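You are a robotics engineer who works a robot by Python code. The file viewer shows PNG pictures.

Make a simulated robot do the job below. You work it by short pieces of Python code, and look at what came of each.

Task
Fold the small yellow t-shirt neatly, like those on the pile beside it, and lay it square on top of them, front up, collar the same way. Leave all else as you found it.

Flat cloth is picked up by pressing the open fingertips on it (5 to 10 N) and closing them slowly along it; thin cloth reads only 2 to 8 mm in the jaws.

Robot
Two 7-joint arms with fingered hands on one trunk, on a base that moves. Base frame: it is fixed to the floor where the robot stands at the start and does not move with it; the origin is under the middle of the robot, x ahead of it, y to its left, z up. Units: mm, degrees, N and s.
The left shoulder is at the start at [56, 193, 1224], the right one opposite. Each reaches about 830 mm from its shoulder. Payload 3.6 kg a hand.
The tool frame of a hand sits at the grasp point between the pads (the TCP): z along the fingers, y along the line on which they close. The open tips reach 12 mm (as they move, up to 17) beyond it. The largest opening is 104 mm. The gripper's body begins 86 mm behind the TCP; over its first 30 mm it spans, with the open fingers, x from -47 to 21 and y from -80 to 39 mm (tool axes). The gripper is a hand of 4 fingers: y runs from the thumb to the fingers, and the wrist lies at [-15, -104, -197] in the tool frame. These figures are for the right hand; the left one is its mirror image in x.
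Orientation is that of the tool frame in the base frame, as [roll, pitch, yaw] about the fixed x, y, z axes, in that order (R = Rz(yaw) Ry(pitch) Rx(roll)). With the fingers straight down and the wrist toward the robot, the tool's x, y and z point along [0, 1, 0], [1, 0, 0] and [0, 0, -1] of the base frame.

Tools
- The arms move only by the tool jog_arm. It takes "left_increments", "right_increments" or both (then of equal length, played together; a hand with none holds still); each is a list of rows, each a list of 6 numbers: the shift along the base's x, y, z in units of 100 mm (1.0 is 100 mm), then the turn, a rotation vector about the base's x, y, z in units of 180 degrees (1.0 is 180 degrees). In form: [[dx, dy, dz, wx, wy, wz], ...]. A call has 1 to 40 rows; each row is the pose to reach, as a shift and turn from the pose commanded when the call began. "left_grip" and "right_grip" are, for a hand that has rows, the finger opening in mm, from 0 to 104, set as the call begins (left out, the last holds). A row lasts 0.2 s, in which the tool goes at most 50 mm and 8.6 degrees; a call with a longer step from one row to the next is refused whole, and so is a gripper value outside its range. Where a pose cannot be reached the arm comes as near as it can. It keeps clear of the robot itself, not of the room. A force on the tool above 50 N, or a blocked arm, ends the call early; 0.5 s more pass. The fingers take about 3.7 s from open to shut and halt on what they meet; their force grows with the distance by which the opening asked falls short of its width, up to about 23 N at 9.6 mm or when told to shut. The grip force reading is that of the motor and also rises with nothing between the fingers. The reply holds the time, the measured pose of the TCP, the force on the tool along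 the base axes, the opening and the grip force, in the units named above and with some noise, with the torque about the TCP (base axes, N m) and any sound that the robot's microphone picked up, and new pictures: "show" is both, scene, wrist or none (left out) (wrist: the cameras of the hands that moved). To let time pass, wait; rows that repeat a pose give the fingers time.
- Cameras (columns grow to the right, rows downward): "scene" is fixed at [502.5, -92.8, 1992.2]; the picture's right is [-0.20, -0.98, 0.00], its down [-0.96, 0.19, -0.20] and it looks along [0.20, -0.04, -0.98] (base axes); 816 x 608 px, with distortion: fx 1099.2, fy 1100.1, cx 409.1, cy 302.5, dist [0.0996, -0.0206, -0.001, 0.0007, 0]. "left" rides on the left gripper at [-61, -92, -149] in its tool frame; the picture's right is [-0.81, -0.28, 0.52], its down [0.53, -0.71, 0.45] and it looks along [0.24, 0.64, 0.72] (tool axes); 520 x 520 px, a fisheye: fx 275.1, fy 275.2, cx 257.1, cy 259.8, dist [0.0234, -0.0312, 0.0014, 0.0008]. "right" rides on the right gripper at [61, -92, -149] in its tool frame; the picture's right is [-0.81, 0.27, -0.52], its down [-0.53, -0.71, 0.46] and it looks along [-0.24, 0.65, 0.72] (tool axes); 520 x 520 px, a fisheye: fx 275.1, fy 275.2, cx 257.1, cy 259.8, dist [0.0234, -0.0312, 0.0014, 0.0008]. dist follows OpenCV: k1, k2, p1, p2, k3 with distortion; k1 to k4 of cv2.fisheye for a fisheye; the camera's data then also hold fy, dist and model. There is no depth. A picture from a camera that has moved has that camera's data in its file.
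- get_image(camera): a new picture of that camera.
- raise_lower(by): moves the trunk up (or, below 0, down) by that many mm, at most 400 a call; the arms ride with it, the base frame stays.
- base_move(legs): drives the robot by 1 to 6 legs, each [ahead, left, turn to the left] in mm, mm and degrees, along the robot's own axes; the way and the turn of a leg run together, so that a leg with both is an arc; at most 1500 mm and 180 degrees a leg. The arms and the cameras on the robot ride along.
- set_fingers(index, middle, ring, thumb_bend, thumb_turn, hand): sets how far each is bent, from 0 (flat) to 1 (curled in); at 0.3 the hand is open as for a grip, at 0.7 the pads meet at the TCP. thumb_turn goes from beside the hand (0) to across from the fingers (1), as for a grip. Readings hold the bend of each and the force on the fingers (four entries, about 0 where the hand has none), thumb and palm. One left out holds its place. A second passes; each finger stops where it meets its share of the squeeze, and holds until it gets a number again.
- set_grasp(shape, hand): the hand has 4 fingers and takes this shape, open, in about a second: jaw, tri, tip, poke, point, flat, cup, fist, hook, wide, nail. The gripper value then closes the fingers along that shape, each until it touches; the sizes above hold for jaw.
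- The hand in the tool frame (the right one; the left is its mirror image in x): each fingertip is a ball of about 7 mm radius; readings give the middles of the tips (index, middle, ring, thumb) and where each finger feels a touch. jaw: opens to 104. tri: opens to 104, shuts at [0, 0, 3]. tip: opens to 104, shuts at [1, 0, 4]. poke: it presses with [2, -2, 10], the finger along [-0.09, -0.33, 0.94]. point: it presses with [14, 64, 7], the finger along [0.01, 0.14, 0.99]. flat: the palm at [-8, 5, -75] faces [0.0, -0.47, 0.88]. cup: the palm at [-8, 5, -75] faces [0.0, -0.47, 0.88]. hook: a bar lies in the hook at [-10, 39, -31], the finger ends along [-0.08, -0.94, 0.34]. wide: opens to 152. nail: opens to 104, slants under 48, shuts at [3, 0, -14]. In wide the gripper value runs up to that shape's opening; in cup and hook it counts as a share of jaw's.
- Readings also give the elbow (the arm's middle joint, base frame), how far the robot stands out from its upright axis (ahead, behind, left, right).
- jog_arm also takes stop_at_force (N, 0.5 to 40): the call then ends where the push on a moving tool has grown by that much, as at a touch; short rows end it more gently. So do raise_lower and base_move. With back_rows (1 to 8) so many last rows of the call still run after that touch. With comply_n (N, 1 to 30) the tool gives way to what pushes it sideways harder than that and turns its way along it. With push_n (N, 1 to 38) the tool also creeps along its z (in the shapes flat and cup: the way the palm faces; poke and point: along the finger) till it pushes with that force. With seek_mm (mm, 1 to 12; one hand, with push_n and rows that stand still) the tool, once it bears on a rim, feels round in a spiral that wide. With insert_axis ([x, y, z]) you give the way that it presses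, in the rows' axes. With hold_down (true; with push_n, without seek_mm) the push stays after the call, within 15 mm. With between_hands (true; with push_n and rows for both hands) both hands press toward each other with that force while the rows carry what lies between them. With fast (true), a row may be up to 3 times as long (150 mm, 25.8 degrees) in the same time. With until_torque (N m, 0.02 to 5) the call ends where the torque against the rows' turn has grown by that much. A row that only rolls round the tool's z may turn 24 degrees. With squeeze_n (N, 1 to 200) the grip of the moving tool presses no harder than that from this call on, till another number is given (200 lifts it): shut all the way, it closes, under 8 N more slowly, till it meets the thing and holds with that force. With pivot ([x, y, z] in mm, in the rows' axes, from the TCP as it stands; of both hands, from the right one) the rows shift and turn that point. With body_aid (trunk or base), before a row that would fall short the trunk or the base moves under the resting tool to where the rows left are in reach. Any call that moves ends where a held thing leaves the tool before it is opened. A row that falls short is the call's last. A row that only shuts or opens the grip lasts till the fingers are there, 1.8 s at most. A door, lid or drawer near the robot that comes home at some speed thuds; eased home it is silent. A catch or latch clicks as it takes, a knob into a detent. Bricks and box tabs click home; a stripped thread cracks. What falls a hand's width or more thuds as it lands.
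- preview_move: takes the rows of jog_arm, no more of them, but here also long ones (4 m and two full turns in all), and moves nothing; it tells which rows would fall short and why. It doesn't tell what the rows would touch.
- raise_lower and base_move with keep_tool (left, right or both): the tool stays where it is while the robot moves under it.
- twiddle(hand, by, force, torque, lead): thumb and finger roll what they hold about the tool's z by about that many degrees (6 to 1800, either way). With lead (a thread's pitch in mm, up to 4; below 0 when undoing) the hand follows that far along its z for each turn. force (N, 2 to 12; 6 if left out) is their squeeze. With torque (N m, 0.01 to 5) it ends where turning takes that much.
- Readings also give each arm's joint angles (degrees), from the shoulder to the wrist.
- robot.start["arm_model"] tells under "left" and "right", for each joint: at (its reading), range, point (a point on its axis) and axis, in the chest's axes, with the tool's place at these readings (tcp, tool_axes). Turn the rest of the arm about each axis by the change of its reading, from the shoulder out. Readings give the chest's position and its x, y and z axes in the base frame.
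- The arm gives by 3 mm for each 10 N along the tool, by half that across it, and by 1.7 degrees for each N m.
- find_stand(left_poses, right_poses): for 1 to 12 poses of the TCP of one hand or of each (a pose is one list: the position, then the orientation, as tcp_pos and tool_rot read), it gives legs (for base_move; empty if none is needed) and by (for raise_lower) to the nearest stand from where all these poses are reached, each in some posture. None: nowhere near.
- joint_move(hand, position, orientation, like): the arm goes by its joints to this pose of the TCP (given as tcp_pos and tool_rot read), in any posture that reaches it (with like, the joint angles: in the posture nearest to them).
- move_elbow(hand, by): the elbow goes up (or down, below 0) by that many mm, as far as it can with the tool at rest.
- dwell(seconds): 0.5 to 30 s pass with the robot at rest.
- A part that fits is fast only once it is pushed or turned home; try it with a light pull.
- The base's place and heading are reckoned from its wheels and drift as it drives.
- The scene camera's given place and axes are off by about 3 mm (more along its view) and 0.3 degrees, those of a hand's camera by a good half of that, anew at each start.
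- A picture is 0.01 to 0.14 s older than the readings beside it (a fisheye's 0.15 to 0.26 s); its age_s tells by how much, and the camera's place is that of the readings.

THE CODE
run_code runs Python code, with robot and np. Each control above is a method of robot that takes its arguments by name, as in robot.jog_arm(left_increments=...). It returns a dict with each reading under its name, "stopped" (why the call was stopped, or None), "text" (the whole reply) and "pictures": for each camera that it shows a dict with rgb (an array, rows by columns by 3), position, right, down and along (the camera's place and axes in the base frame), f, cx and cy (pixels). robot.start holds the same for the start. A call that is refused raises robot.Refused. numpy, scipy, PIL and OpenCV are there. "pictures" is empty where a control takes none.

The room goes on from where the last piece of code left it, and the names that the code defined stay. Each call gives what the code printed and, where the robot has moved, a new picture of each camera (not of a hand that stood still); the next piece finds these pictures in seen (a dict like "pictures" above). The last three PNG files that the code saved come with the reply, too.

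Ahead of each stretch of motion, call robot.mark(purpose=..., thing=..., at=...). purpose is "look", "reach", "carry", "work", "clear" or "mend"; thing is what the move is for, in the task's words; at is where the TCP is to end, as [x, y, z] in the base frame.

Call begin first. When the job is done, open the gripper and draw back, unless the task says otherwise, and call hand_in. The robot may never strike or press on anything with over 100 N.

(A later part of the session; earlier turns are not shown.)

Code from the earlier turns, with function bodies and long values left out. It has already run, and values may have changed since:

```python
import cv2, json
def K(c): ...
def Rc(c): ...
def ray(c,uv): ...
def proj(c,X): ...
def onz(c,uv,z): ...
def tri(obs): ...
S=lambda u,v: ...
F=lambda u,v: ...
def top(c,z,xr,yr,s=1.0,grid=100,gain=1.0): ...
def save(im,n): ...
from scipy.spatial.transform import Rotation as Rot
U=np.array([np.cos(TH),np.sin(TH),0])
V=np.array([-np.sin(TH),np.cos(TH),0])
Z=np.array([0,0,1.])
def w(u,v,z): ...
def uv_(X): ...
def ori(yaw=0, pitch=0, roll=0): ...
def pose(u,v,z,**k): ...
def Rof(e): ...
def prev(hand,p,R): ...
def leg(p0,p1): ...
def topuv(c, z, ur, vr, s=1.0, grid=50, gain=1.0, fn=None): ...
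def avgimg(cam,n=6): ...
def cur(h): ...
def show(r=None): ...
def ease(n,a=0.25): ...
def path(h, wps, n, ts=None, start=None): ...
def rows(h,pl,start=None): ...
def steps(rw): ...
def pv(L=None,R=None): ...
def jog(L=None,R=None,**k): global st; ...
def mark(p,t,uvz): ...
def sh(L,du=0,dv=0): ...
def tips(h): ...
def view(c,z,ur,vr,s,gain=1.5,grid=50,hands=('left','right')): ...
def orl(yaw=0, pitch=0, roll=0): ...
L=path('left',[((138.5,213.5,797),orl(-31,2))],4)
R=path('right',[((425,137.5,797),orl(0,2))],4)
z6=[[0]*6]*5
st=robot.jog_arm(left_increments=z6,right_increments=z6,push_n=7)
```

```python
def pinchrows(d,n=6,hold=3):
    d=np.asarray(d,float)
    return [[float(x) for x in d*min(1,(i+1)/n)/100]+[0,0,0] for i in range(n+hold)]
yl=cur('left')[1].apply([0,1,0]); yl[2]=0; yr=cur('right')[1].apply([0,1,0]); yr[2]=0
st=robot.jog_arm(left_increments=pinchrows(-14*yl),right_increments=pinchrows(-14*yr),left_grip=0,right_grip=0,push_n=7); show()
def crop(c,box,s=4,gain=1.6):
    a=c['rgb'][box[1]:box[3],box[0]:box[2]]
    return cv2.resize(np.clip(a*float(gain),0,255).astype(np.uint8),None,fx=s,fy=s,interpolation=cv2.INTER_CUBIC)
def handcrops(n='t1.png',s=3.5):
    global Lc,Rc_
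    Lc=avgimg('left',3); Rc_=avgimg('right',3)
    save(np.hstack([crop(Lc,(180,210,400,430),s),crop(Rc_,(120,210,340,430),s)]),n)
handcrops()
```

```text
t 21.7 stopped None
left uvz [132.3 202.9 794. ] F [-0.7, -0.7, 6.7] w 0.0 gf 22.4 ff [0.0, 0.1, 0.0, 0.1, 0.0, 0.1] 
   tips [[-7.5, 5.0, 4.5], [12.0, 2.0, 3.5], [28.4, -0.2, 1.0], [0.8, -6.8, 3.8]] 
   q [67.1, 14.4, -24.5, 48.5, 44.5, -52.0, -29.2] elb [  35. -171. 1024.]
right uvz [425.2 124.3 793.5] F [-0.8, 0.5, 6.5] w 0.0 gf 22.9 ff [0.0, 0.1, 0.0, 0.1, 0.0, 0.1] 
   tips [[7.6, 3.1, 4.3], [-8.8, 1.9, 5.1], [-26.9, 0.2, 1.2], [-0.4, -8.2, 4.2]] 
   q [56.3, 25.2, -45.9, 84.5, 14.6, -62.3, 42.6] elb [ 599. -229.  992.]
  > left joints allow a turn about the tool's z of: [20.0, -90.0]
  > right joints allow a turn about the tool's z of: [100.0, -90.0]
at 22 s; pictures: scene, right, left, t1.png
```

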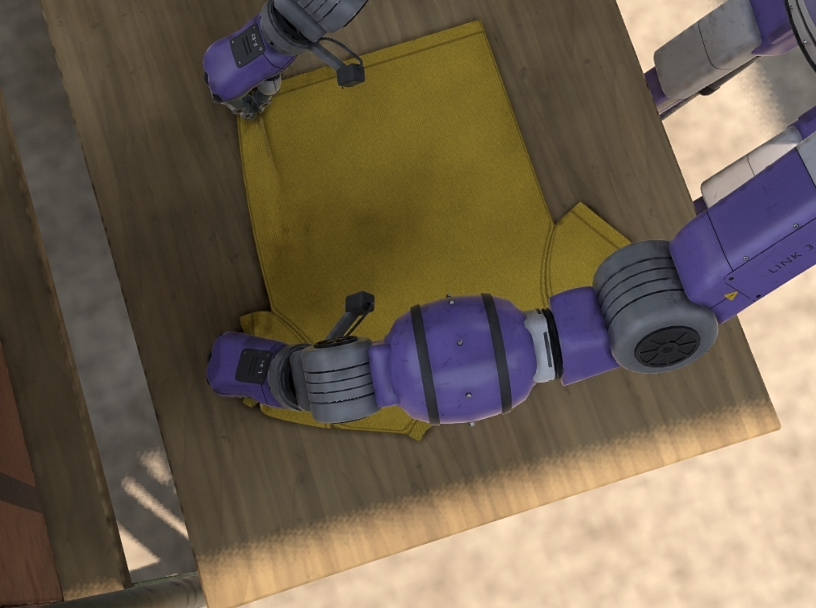

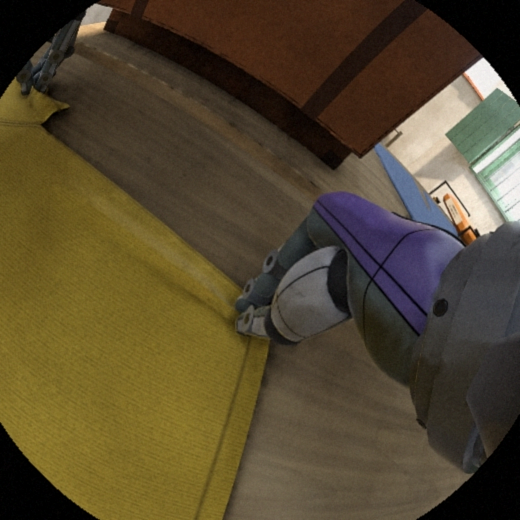

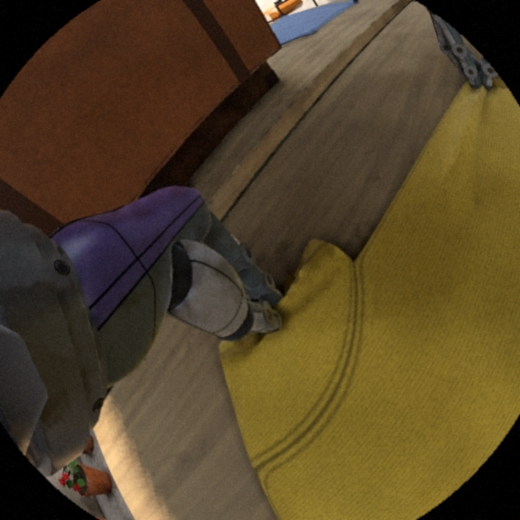

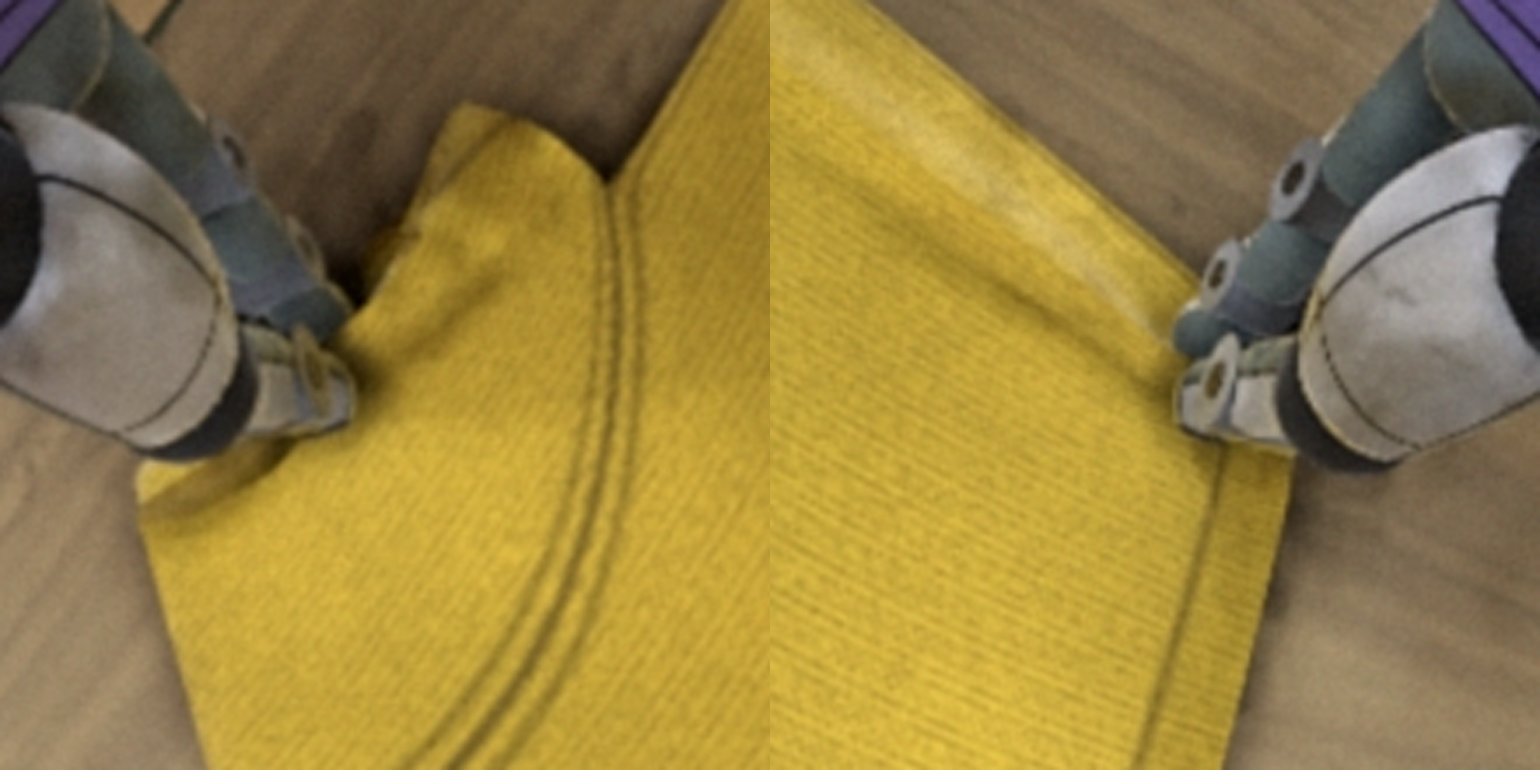

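```python
mark('work','yellow t-shirt, fold the far side in',(128,-22,812))
L=path('left',[((131,190,822),orl(-27,4)),((130,145,866),orl(-14,11)),((129,92,884),orl(0,18))],10)
R=path('right',[((425,121,805),orl(0,5)),((425,108,818),orl(0,11)),((425,92,823),orl(0,18))],10)
print(steps(rows('left',L)),steps(rows('right',R)))
jog(L,R); show(); handcrops()
```

```text
(np.float64(19.0), np.float64(4.8)) (np.float64(6.0), np.float64(2.2))
t 24.3 stopped None
left uvz [127.7  91.  879.7] F [0.4, 0.3, -0.4] w 0.0 gf 23.2 ff [0.0, 0.1, 0.0, 0.0, 0.1, 0.0] 
   tips [[-8.7, 5.1, 5.0], [13.1, 1.6, 4.4], [28.4, -0.2, 1.0], [0.7, -5.9, 3.9]] 
   q [32.7, 16.5, -15.0, 112.1, 0.6, -64.5, 22.0] elb [  17. -324.  932.]
right uvz [425.   91.5 818.6] F [-0.2, 0.3, 0.2] w 0.0 gf 22.9 ff [0.0, 0.1, 0.0, 0.0, 0.0, 0.0] 
   tips [[5.6, 2.9, 3.8], [-11.4, 2.0, 5.5], [-26.9, 0.2, 1.2], [-0.4, -8.2, 4.2]] 
   q [43.3, 30.7, -43.8, 102.3, -5.6, -57.5, 54.0] elb [ 627. -289.  970.]
  > left joints allow a turn about the tool's z of: [230.0, -80.0]
  > right joints allow a turn about the tool's z of: [180.0, -60.0]
at 24 s; pictures: scene, right, left, t1.png
```

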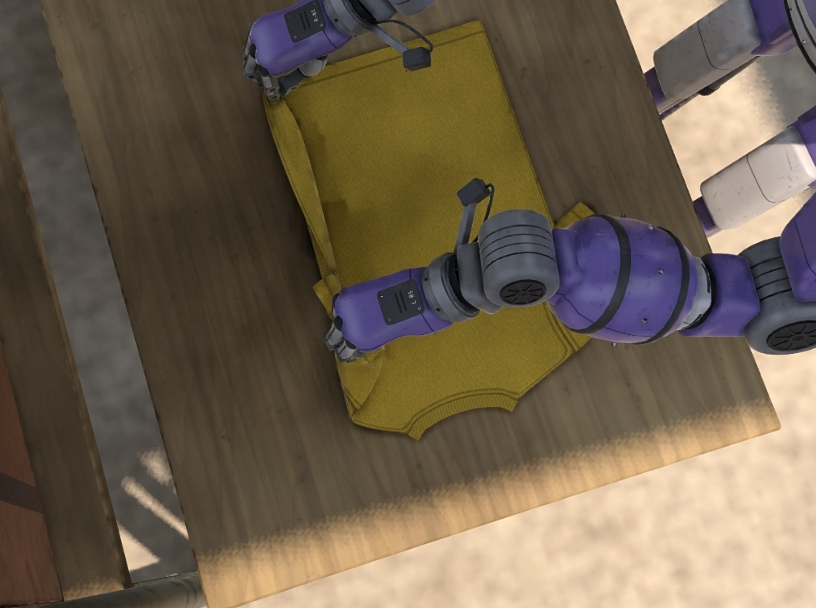

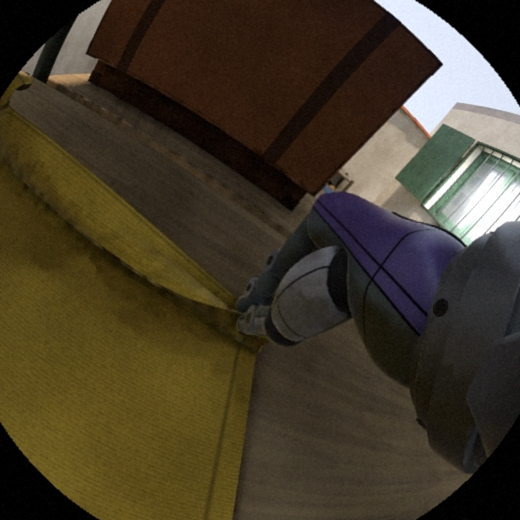

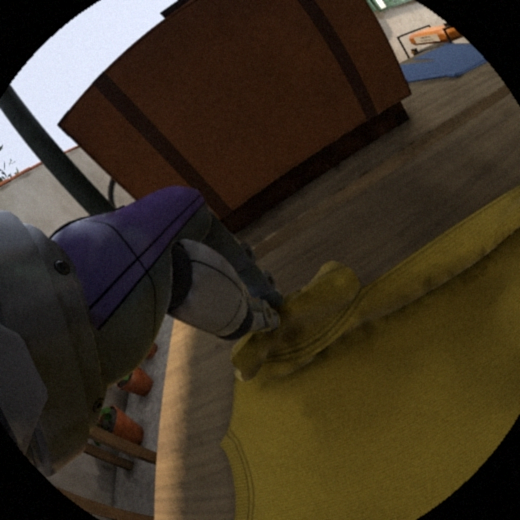

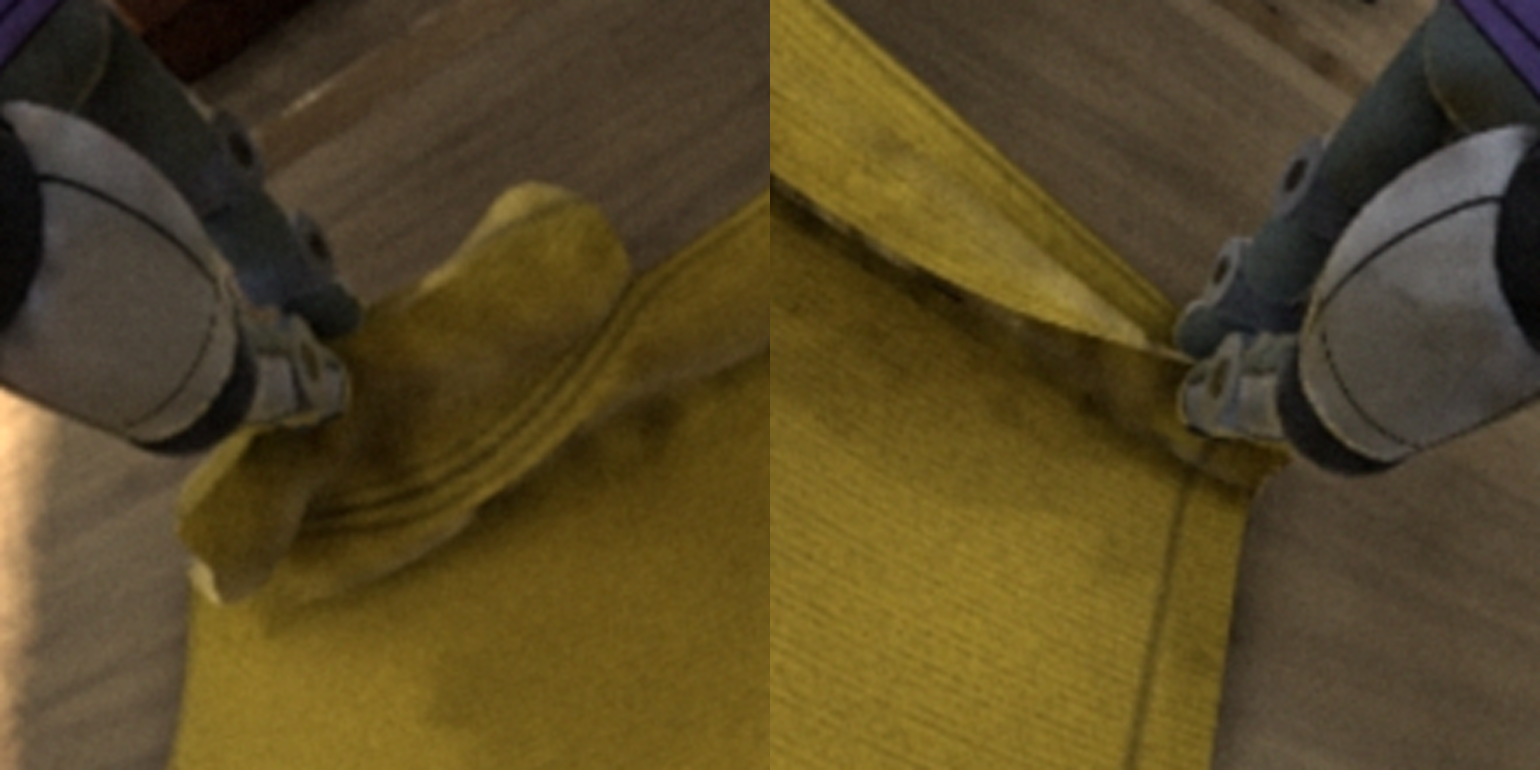

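```python
Sc=avgimg('scene',4)
save(topuv(Sc,790,(-20,480),(0,200),3,gain=1.6),'t1.png')
save(np.hstack([crop(Lc,(220,160,520,400),2.6,2.2),crop(Rc_,(0,60,300,400),2.6,2.0)[:624]]),'t2.png')
save(crop(Rc_,(0,60,300,400),3.5,2.0),'t3.png')
```

```text
at 28 s; pictures: t1.png, t2.png, t3.png
```

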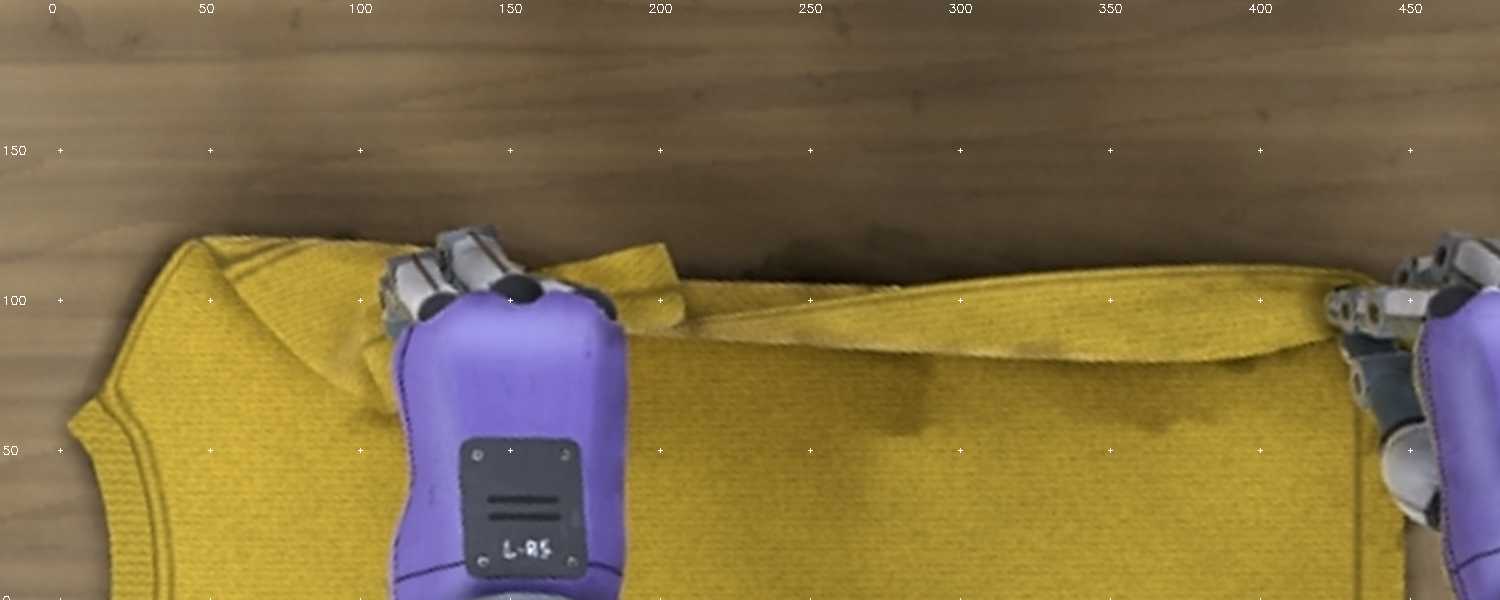

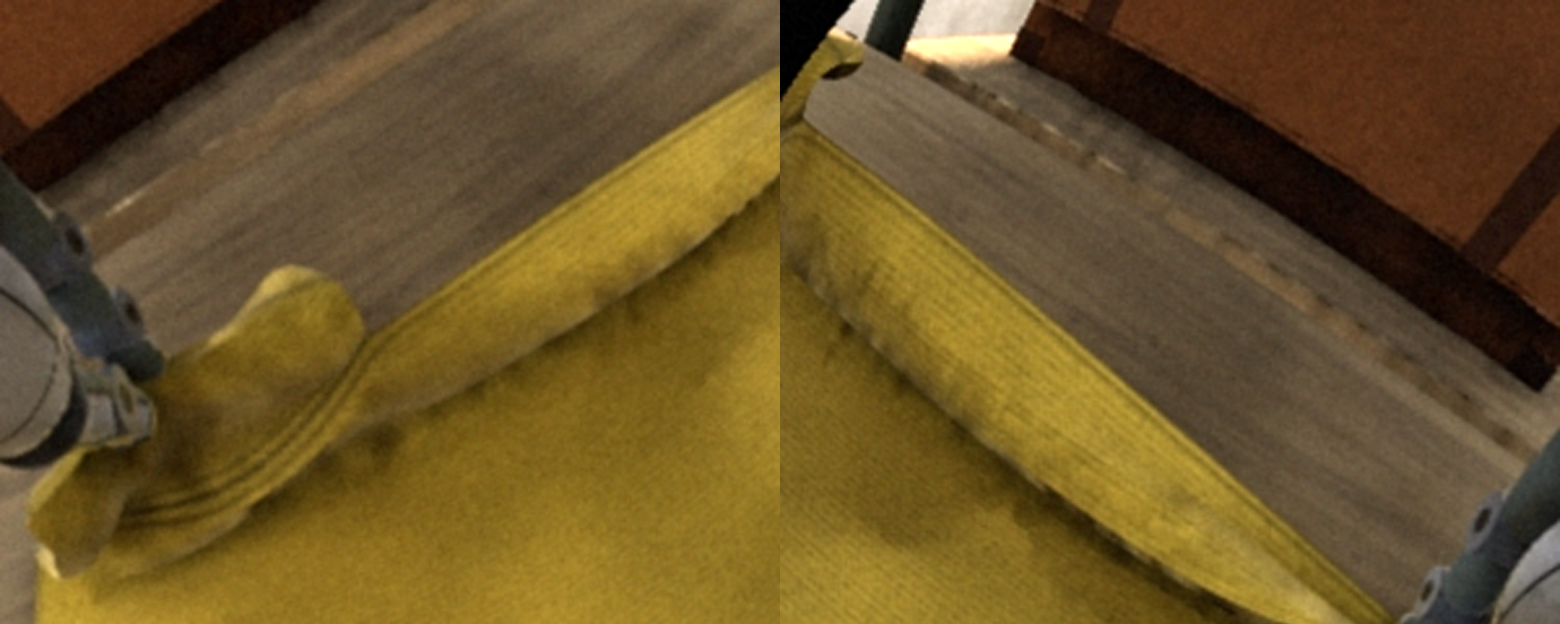

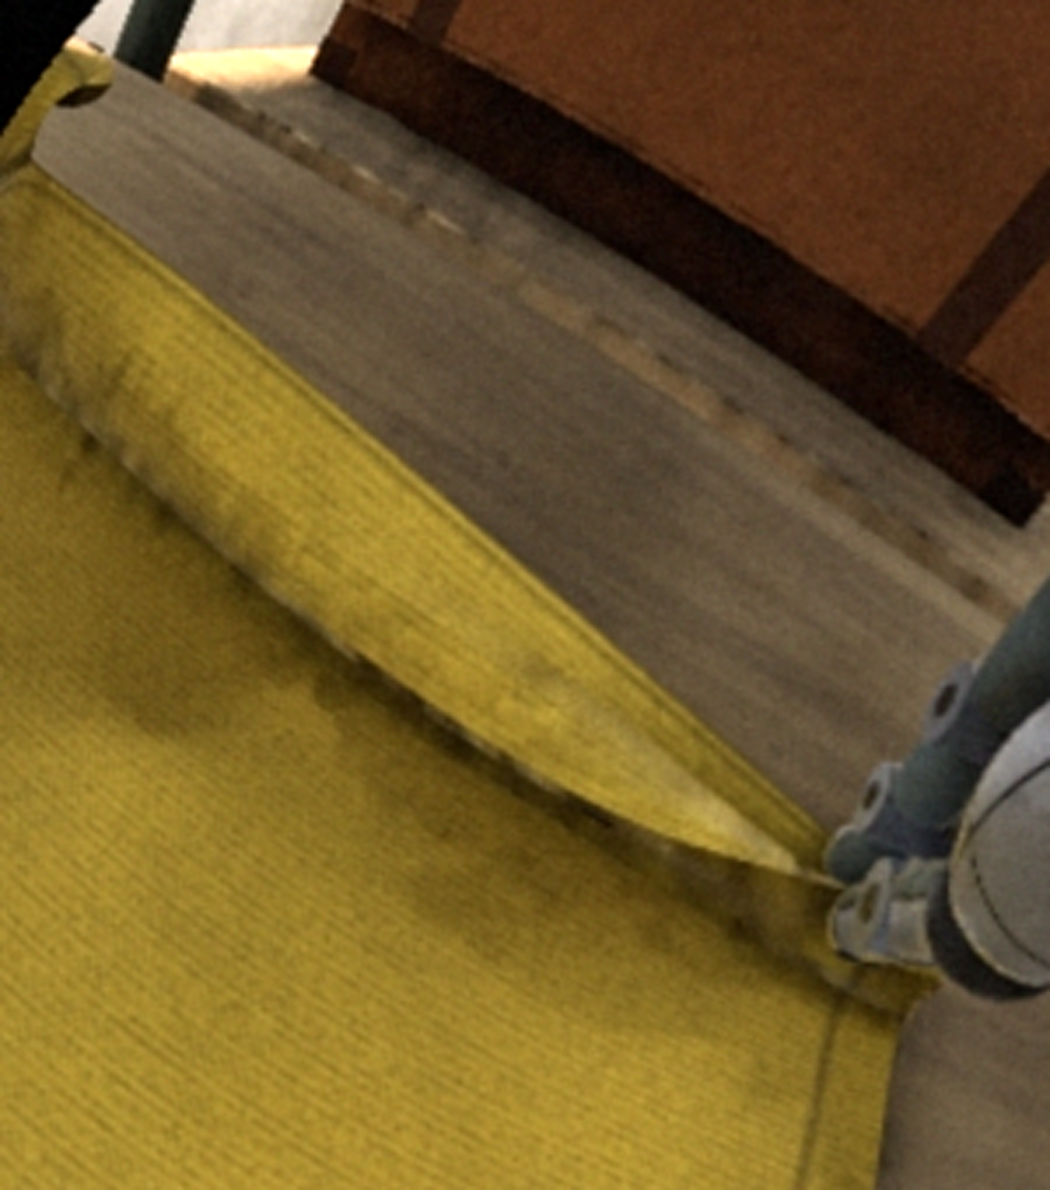

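```python
L=path('left',[((128,45,868),orl(12,25)),((127,0,838),orl(22,33)),((127,-18,816),orl(26,38))],10)
R=path('right',[((425,76,820),orl(0,27)),((425,62,817),orl(0,37)),((425,55,813),orl(0,43))],10)
print(steps(rows('left',L)),steps(rows('right',R)))
jog(L,R); show()
def scenetop(n='t2.png',ur=(-40,490),vr=(-290,200),z=785,s=2.5,k=2):
    global Sc
    Sc=avgimg('scene',k); save(topuv(Sc,z,ur,vr,s,gain=1.5),n)
scenetop()
```

```text
(np.float64(16.7), np.float64(4.5)) (np.float64(4.9), np.float64(3.2))
t 34.3 stopped None
left uvz [128.1 -18.  815.5] F [0.2, 0.4, 0.0] w 0.0 gf 23.3 ff [0.1, 0.0, 0.0, 0.0, 0.0, 0.0] 
   tips [[-8.7, 5.1, 5.0], [13.1, 1.6, 4.4], [28.4, -0.2, 1.0], [0.7, -6.1, 3.1]] 
   q [8.9, 11.5, -29.8, 111.4, -67.4, -60.7, 77.0] elb [  50. -453.  918.]
right uvz [424.8  54.9 812.6] F [-0.2, 0.2, 0.0] w 0.0 gf 22.9 ff [0.0, 0.1, 0.0, 0.0, 0.0, 0.1] 
   tips [[5.6, 2.9, 3.8], [-11.4, 2.0, 5.5], [-26.9, 0.2, 1.2], [-1.2, -7.7, 3.0]] 
   q [22.4, 26.7, -37.3, 102.1, -59.0, -38.2, 85.2] elb [ 609. -386.  937.]
  > left joints allow a turn about the tool's z of: [330.0, -20.0]
  > right joints allow a turn about the tool's z of: [80.0, -120.0]
at 34 s; pictures: scene, right, left, t2.png
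```

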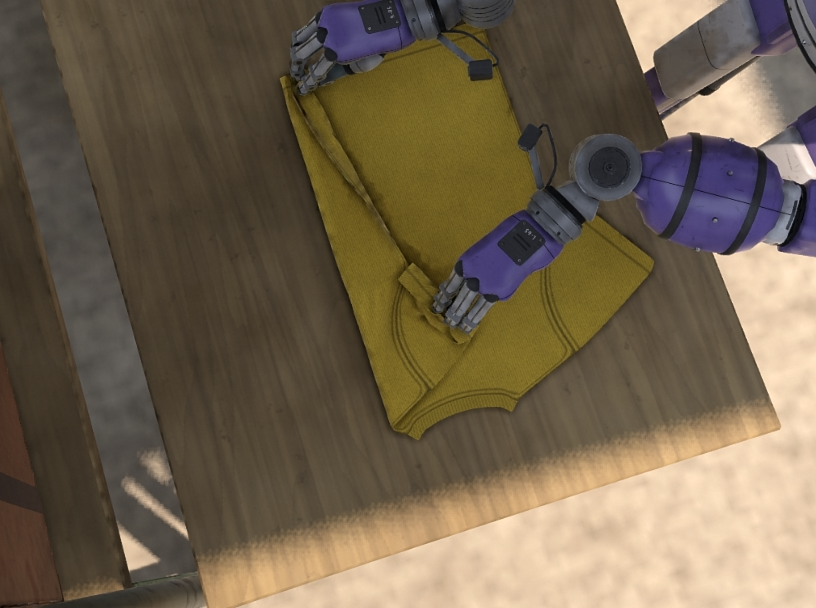

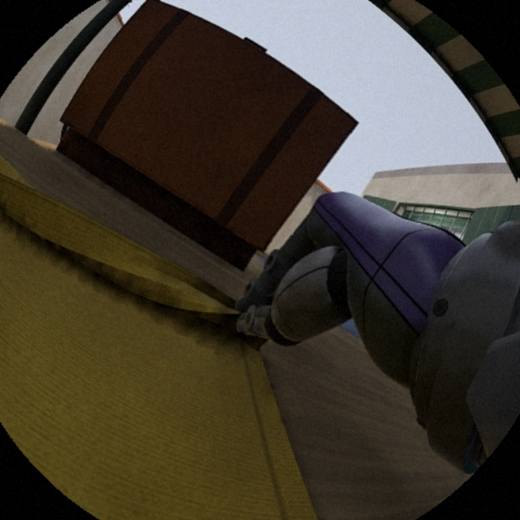

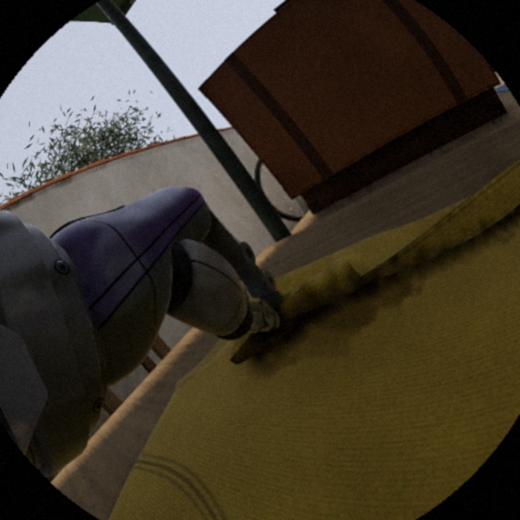

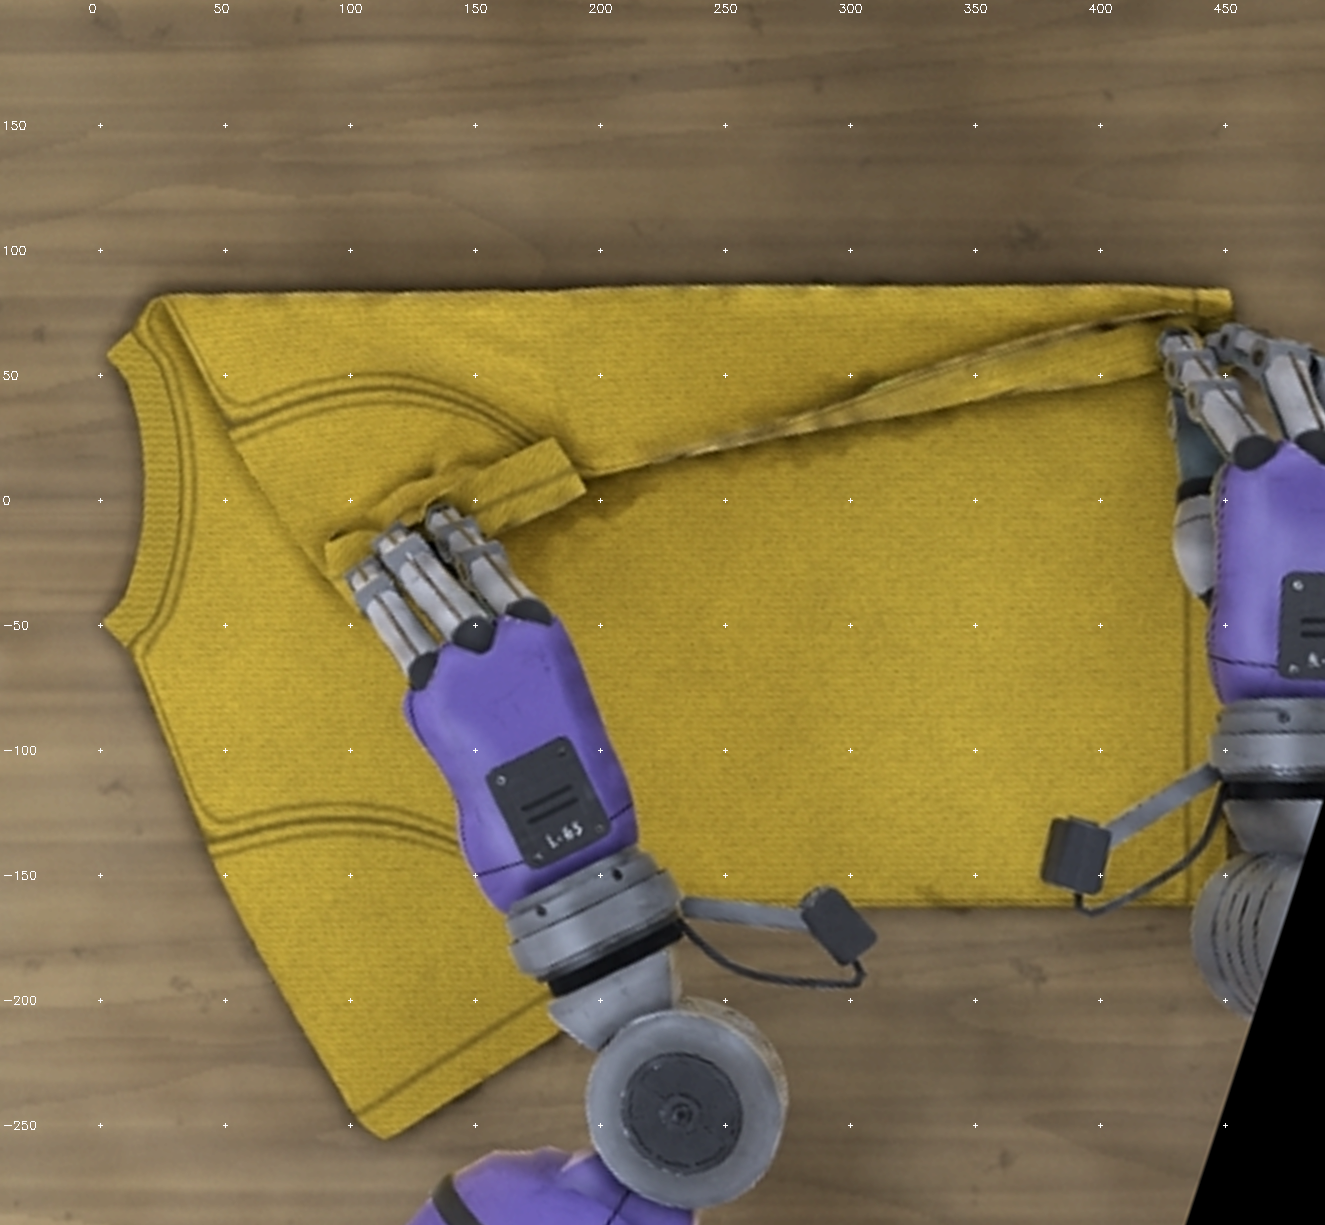

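```python
L=path('left',[((128,10,843),orl(21,33)),((128,32,856),orl(16,30)),((127,10,836),orl(21,34)),((127,-2,812),orl(25,39))],12)
R=path('right',[((425,66,819),orl(0,42)),((425,76,821),orl(0,42)),((425,72,817),orl(0,44)),((425,67,812),orl(0,46))],12,ts=[0,.27,.5,.74,1])
print(steps(rows('left',L)),steps(rows('right',R)))
jog(L,R); show(); scenetop()
```

```text
(np.float64(15.2), np.float64(2.7)) (np.float64(5.8), np.float64(0.8))
t 40.8 stopped None
left uvz [126.7  -2.1 812.4] F [0.3, 0.5, 0.0] w 0.0 gf 23.2 ff [0.0, 0.0, 0.0, 0.1, 0.0, 0.0] 
   tips [[-8.7, 5.1, 5.0], [13.1, 1.6, 4.4], [28.4, -0.2, 1.0], [0.7, -6.1, 3.1]] 
   q [12.0, 13.4, -31.1, 108.5, -66.5, -60.4, 78.8] elb [  41. -436.  918.]
right uvz [425.   66.9 812.1] F [0.2, 0.3, -0.3] w 0.0 gf 22.7 ff [0.1, 0.0, 0.1, 0.0, 0.0, 0.0] 
   tips [[5.6, 2.9, 3.8], [-11.4, 2.0, 5.5], [-26.9, 0.2, 1.2], [-1.2, -7.7, 3.0]] 
   q [22.9, 24.5, -35.9, 98.2, -66.7, -35.5, 90.8] elb [ 598. -383.  934.]
  > left joints allow a turn about the tool's z of: [330.0, -30.0]
  > right joints allow a turn about the tool's z of: [80.0, -120.0]
at 41 s; pictures: scene, right, left, t2.png
```

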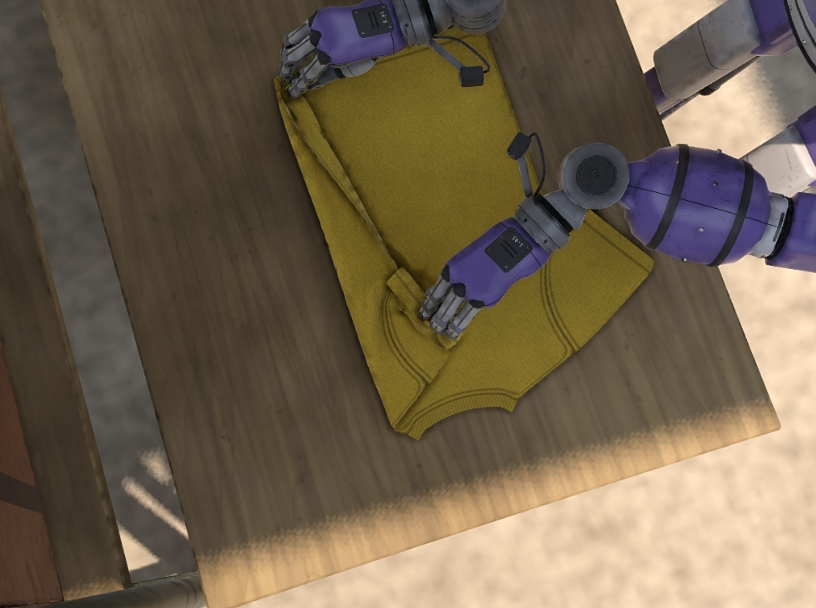

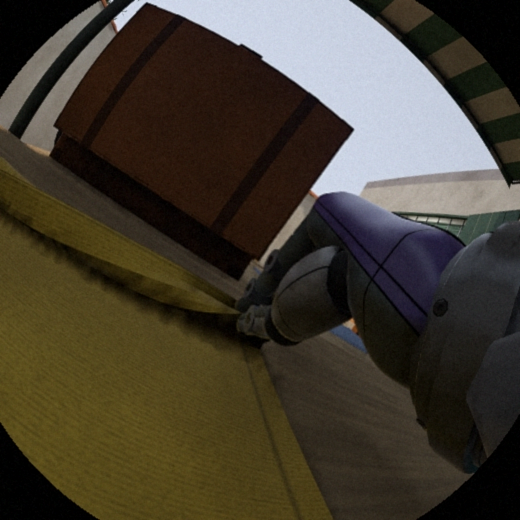

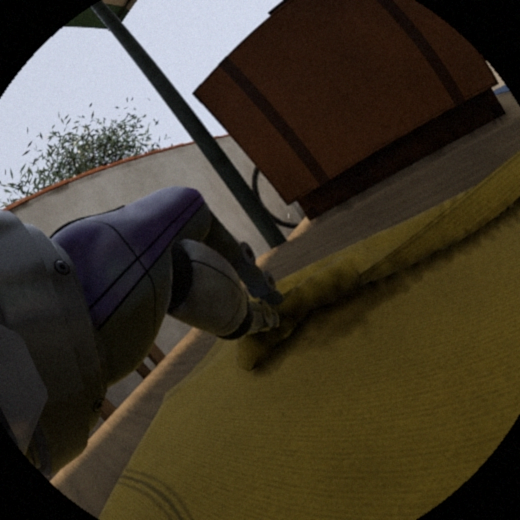

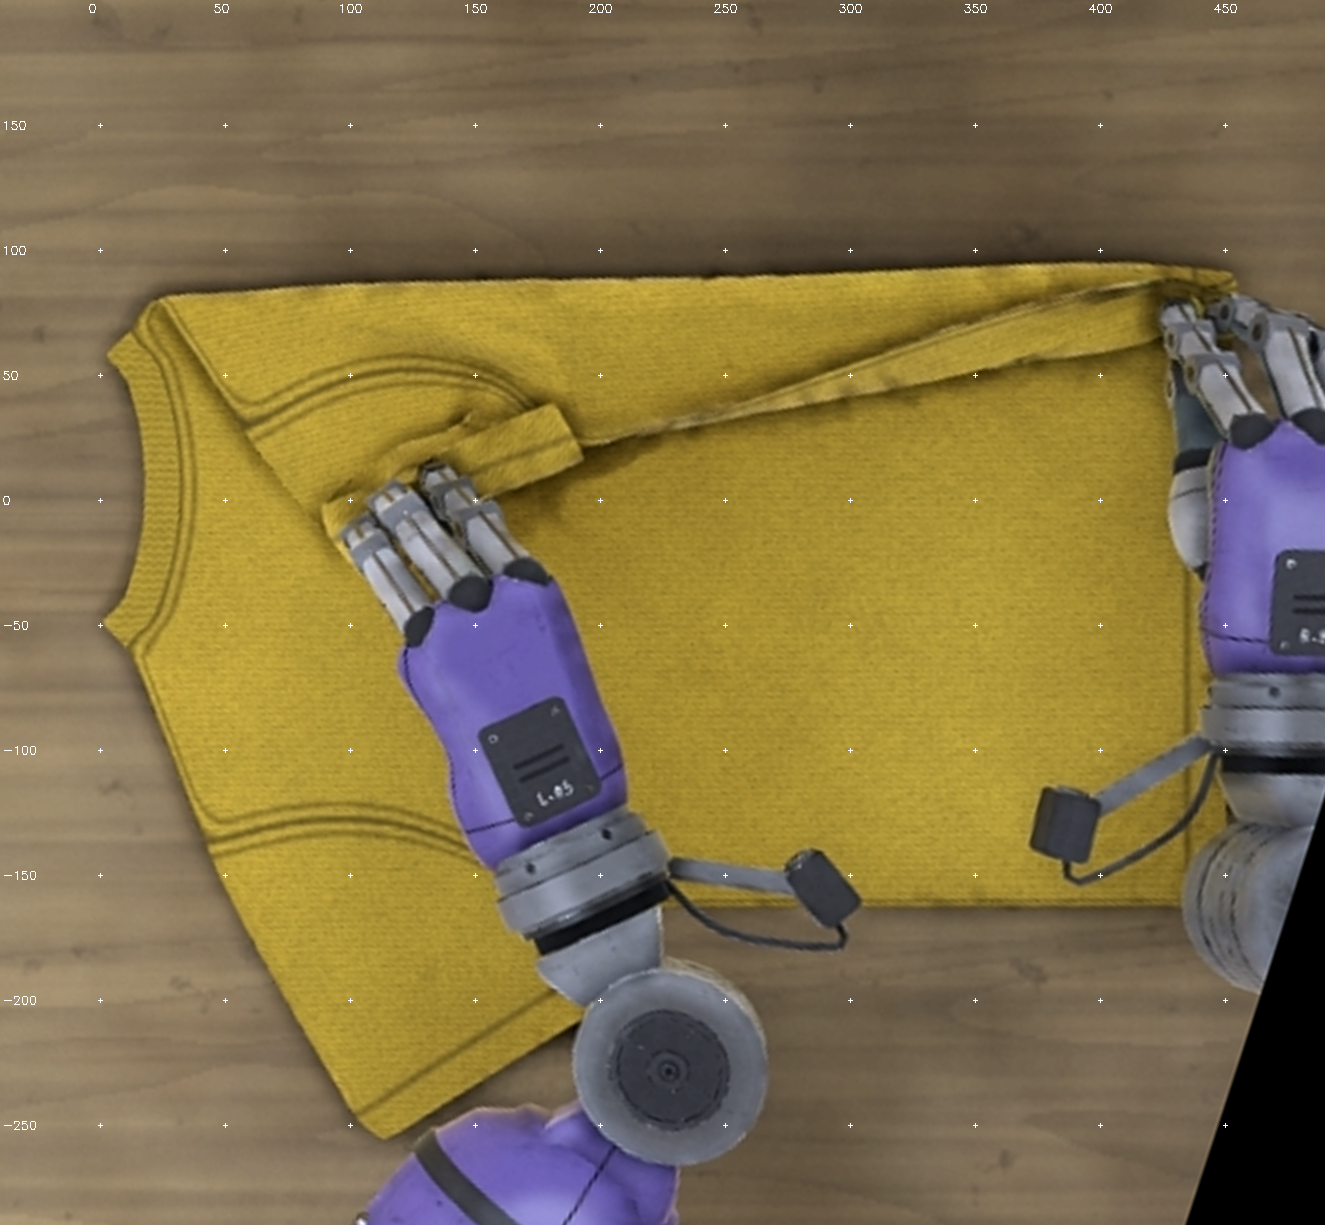

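```python
mark('clear','yellow t-shirt, far side',(130,-10,818))
L=path('left',[((129,-6,816),orl(25,39))],6); R=path('right',[((425,60,816),orl(0,46))],6)
jog(L,R,left_grip=34,right_grip=34); show(); scenetop()
```

```text
t 43.1 stopped None
left uvz [128.7  -6.  815.6] F [0.2, 0.4, -0.4] w 35.7 gf 0.0 ff [0.0, 0.1, 0.0, 0.0, 0.0, 0.0] 
   tips [[-6.2, 23.7, 3.4], [11.0, 24.4, 4.0], [27.4, 24.8, -0.5], [-0.1, -25.7, 3.1]] 
   q [11.4, 13.0, -31.4, 109.2, -67.6, -61.1, 79.1] elb [  43. -439.  918.]
right uvz [425.2  59.3 815.9] F [0.3, 0.1, -0.5] w 35.1 gf 0.0 ff [0.1, 0.0, 0.1, 0.0, 0.0, 0.0] 
   tips [[6.0, 23.0, 4.6], [-10.9, 23.9, 4.0], [-28.1, 24.6, -0.3], [0.4, -25.0, 3.1]] 
   q [21.6, 25.1, -35.8, 100.2, -66.2, -36.2, 89.8] elb [ 601. -389.  934.]
  > left joints allow a turn about the tool's z of: [330.0, -30.0]
  > right joints allow a turn about the tool's z of: [80.0, -120.0]
at 43 s; pictures: scene, right, left, t2.png
```

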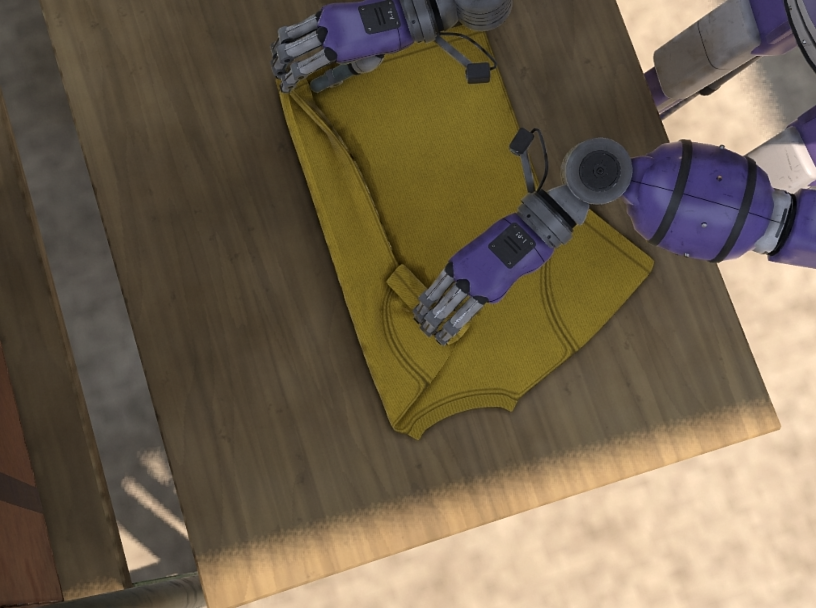

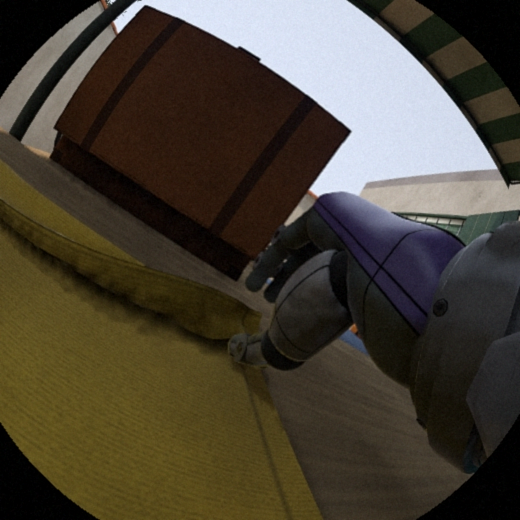

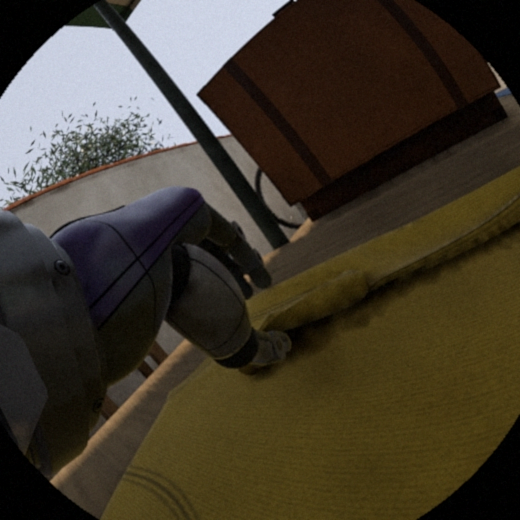

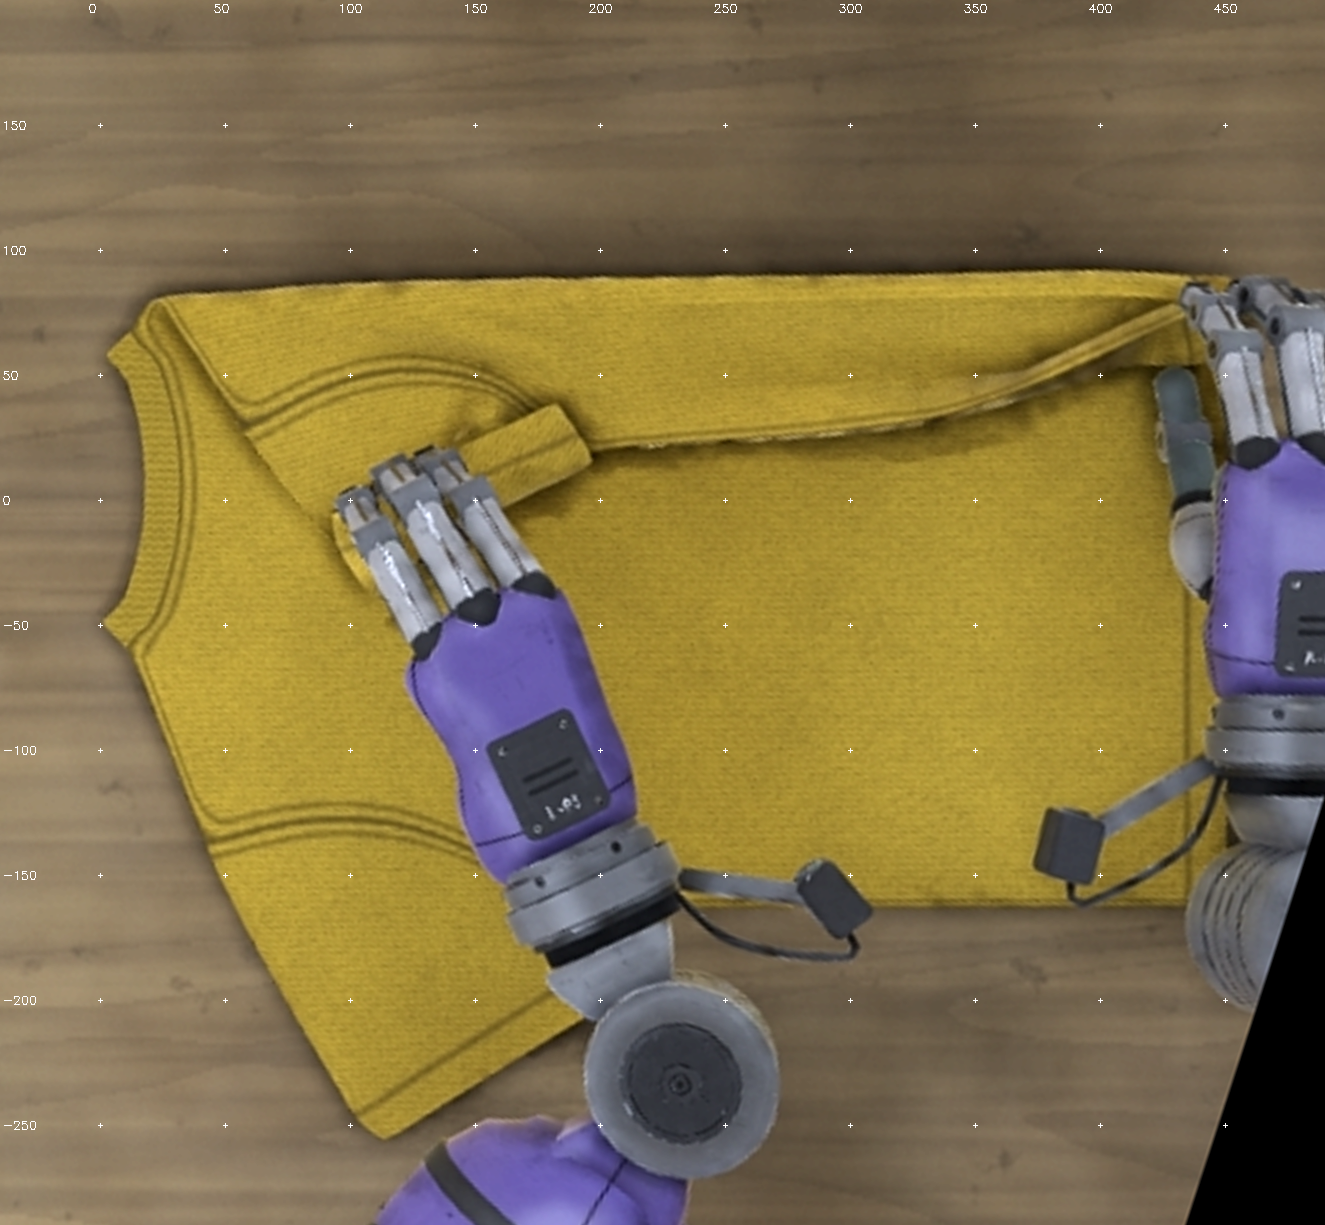

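```python
Lc=avgimg('left',4); Rc_=avgimg('right',4)
save(np.hstack([crop(Lc,(200,230,400,400),4,2.8),crop(Rc_,(100,230,300,400),4,2.6)]),'t1.png')
print(tips('left').round(1),tips('right').round(1))
save(np.hstack([crop(Sc,(260,50,380,170),6,1.6),crop(Sc,(370,245,490,365),6,1.6)]),'t2.png')
```

```text
[[ 1.255e+02  1.520e+01  8.279e+02]
 [ 1.095e+02  8.600e+00  8.278e+02]
 [ 9.580e+01 -7.000e-01  8.315e+02]
 [ 1.365e+02 -2.220e+01  7.970e+02]] [[419.2  78.6 829.2]
 [436.1  78.8 830.3]
 [453.3  76.2 833.8]
 [424.8  44.2 795.8]]
at 43 s; pictures: t1.png, t2.png
```

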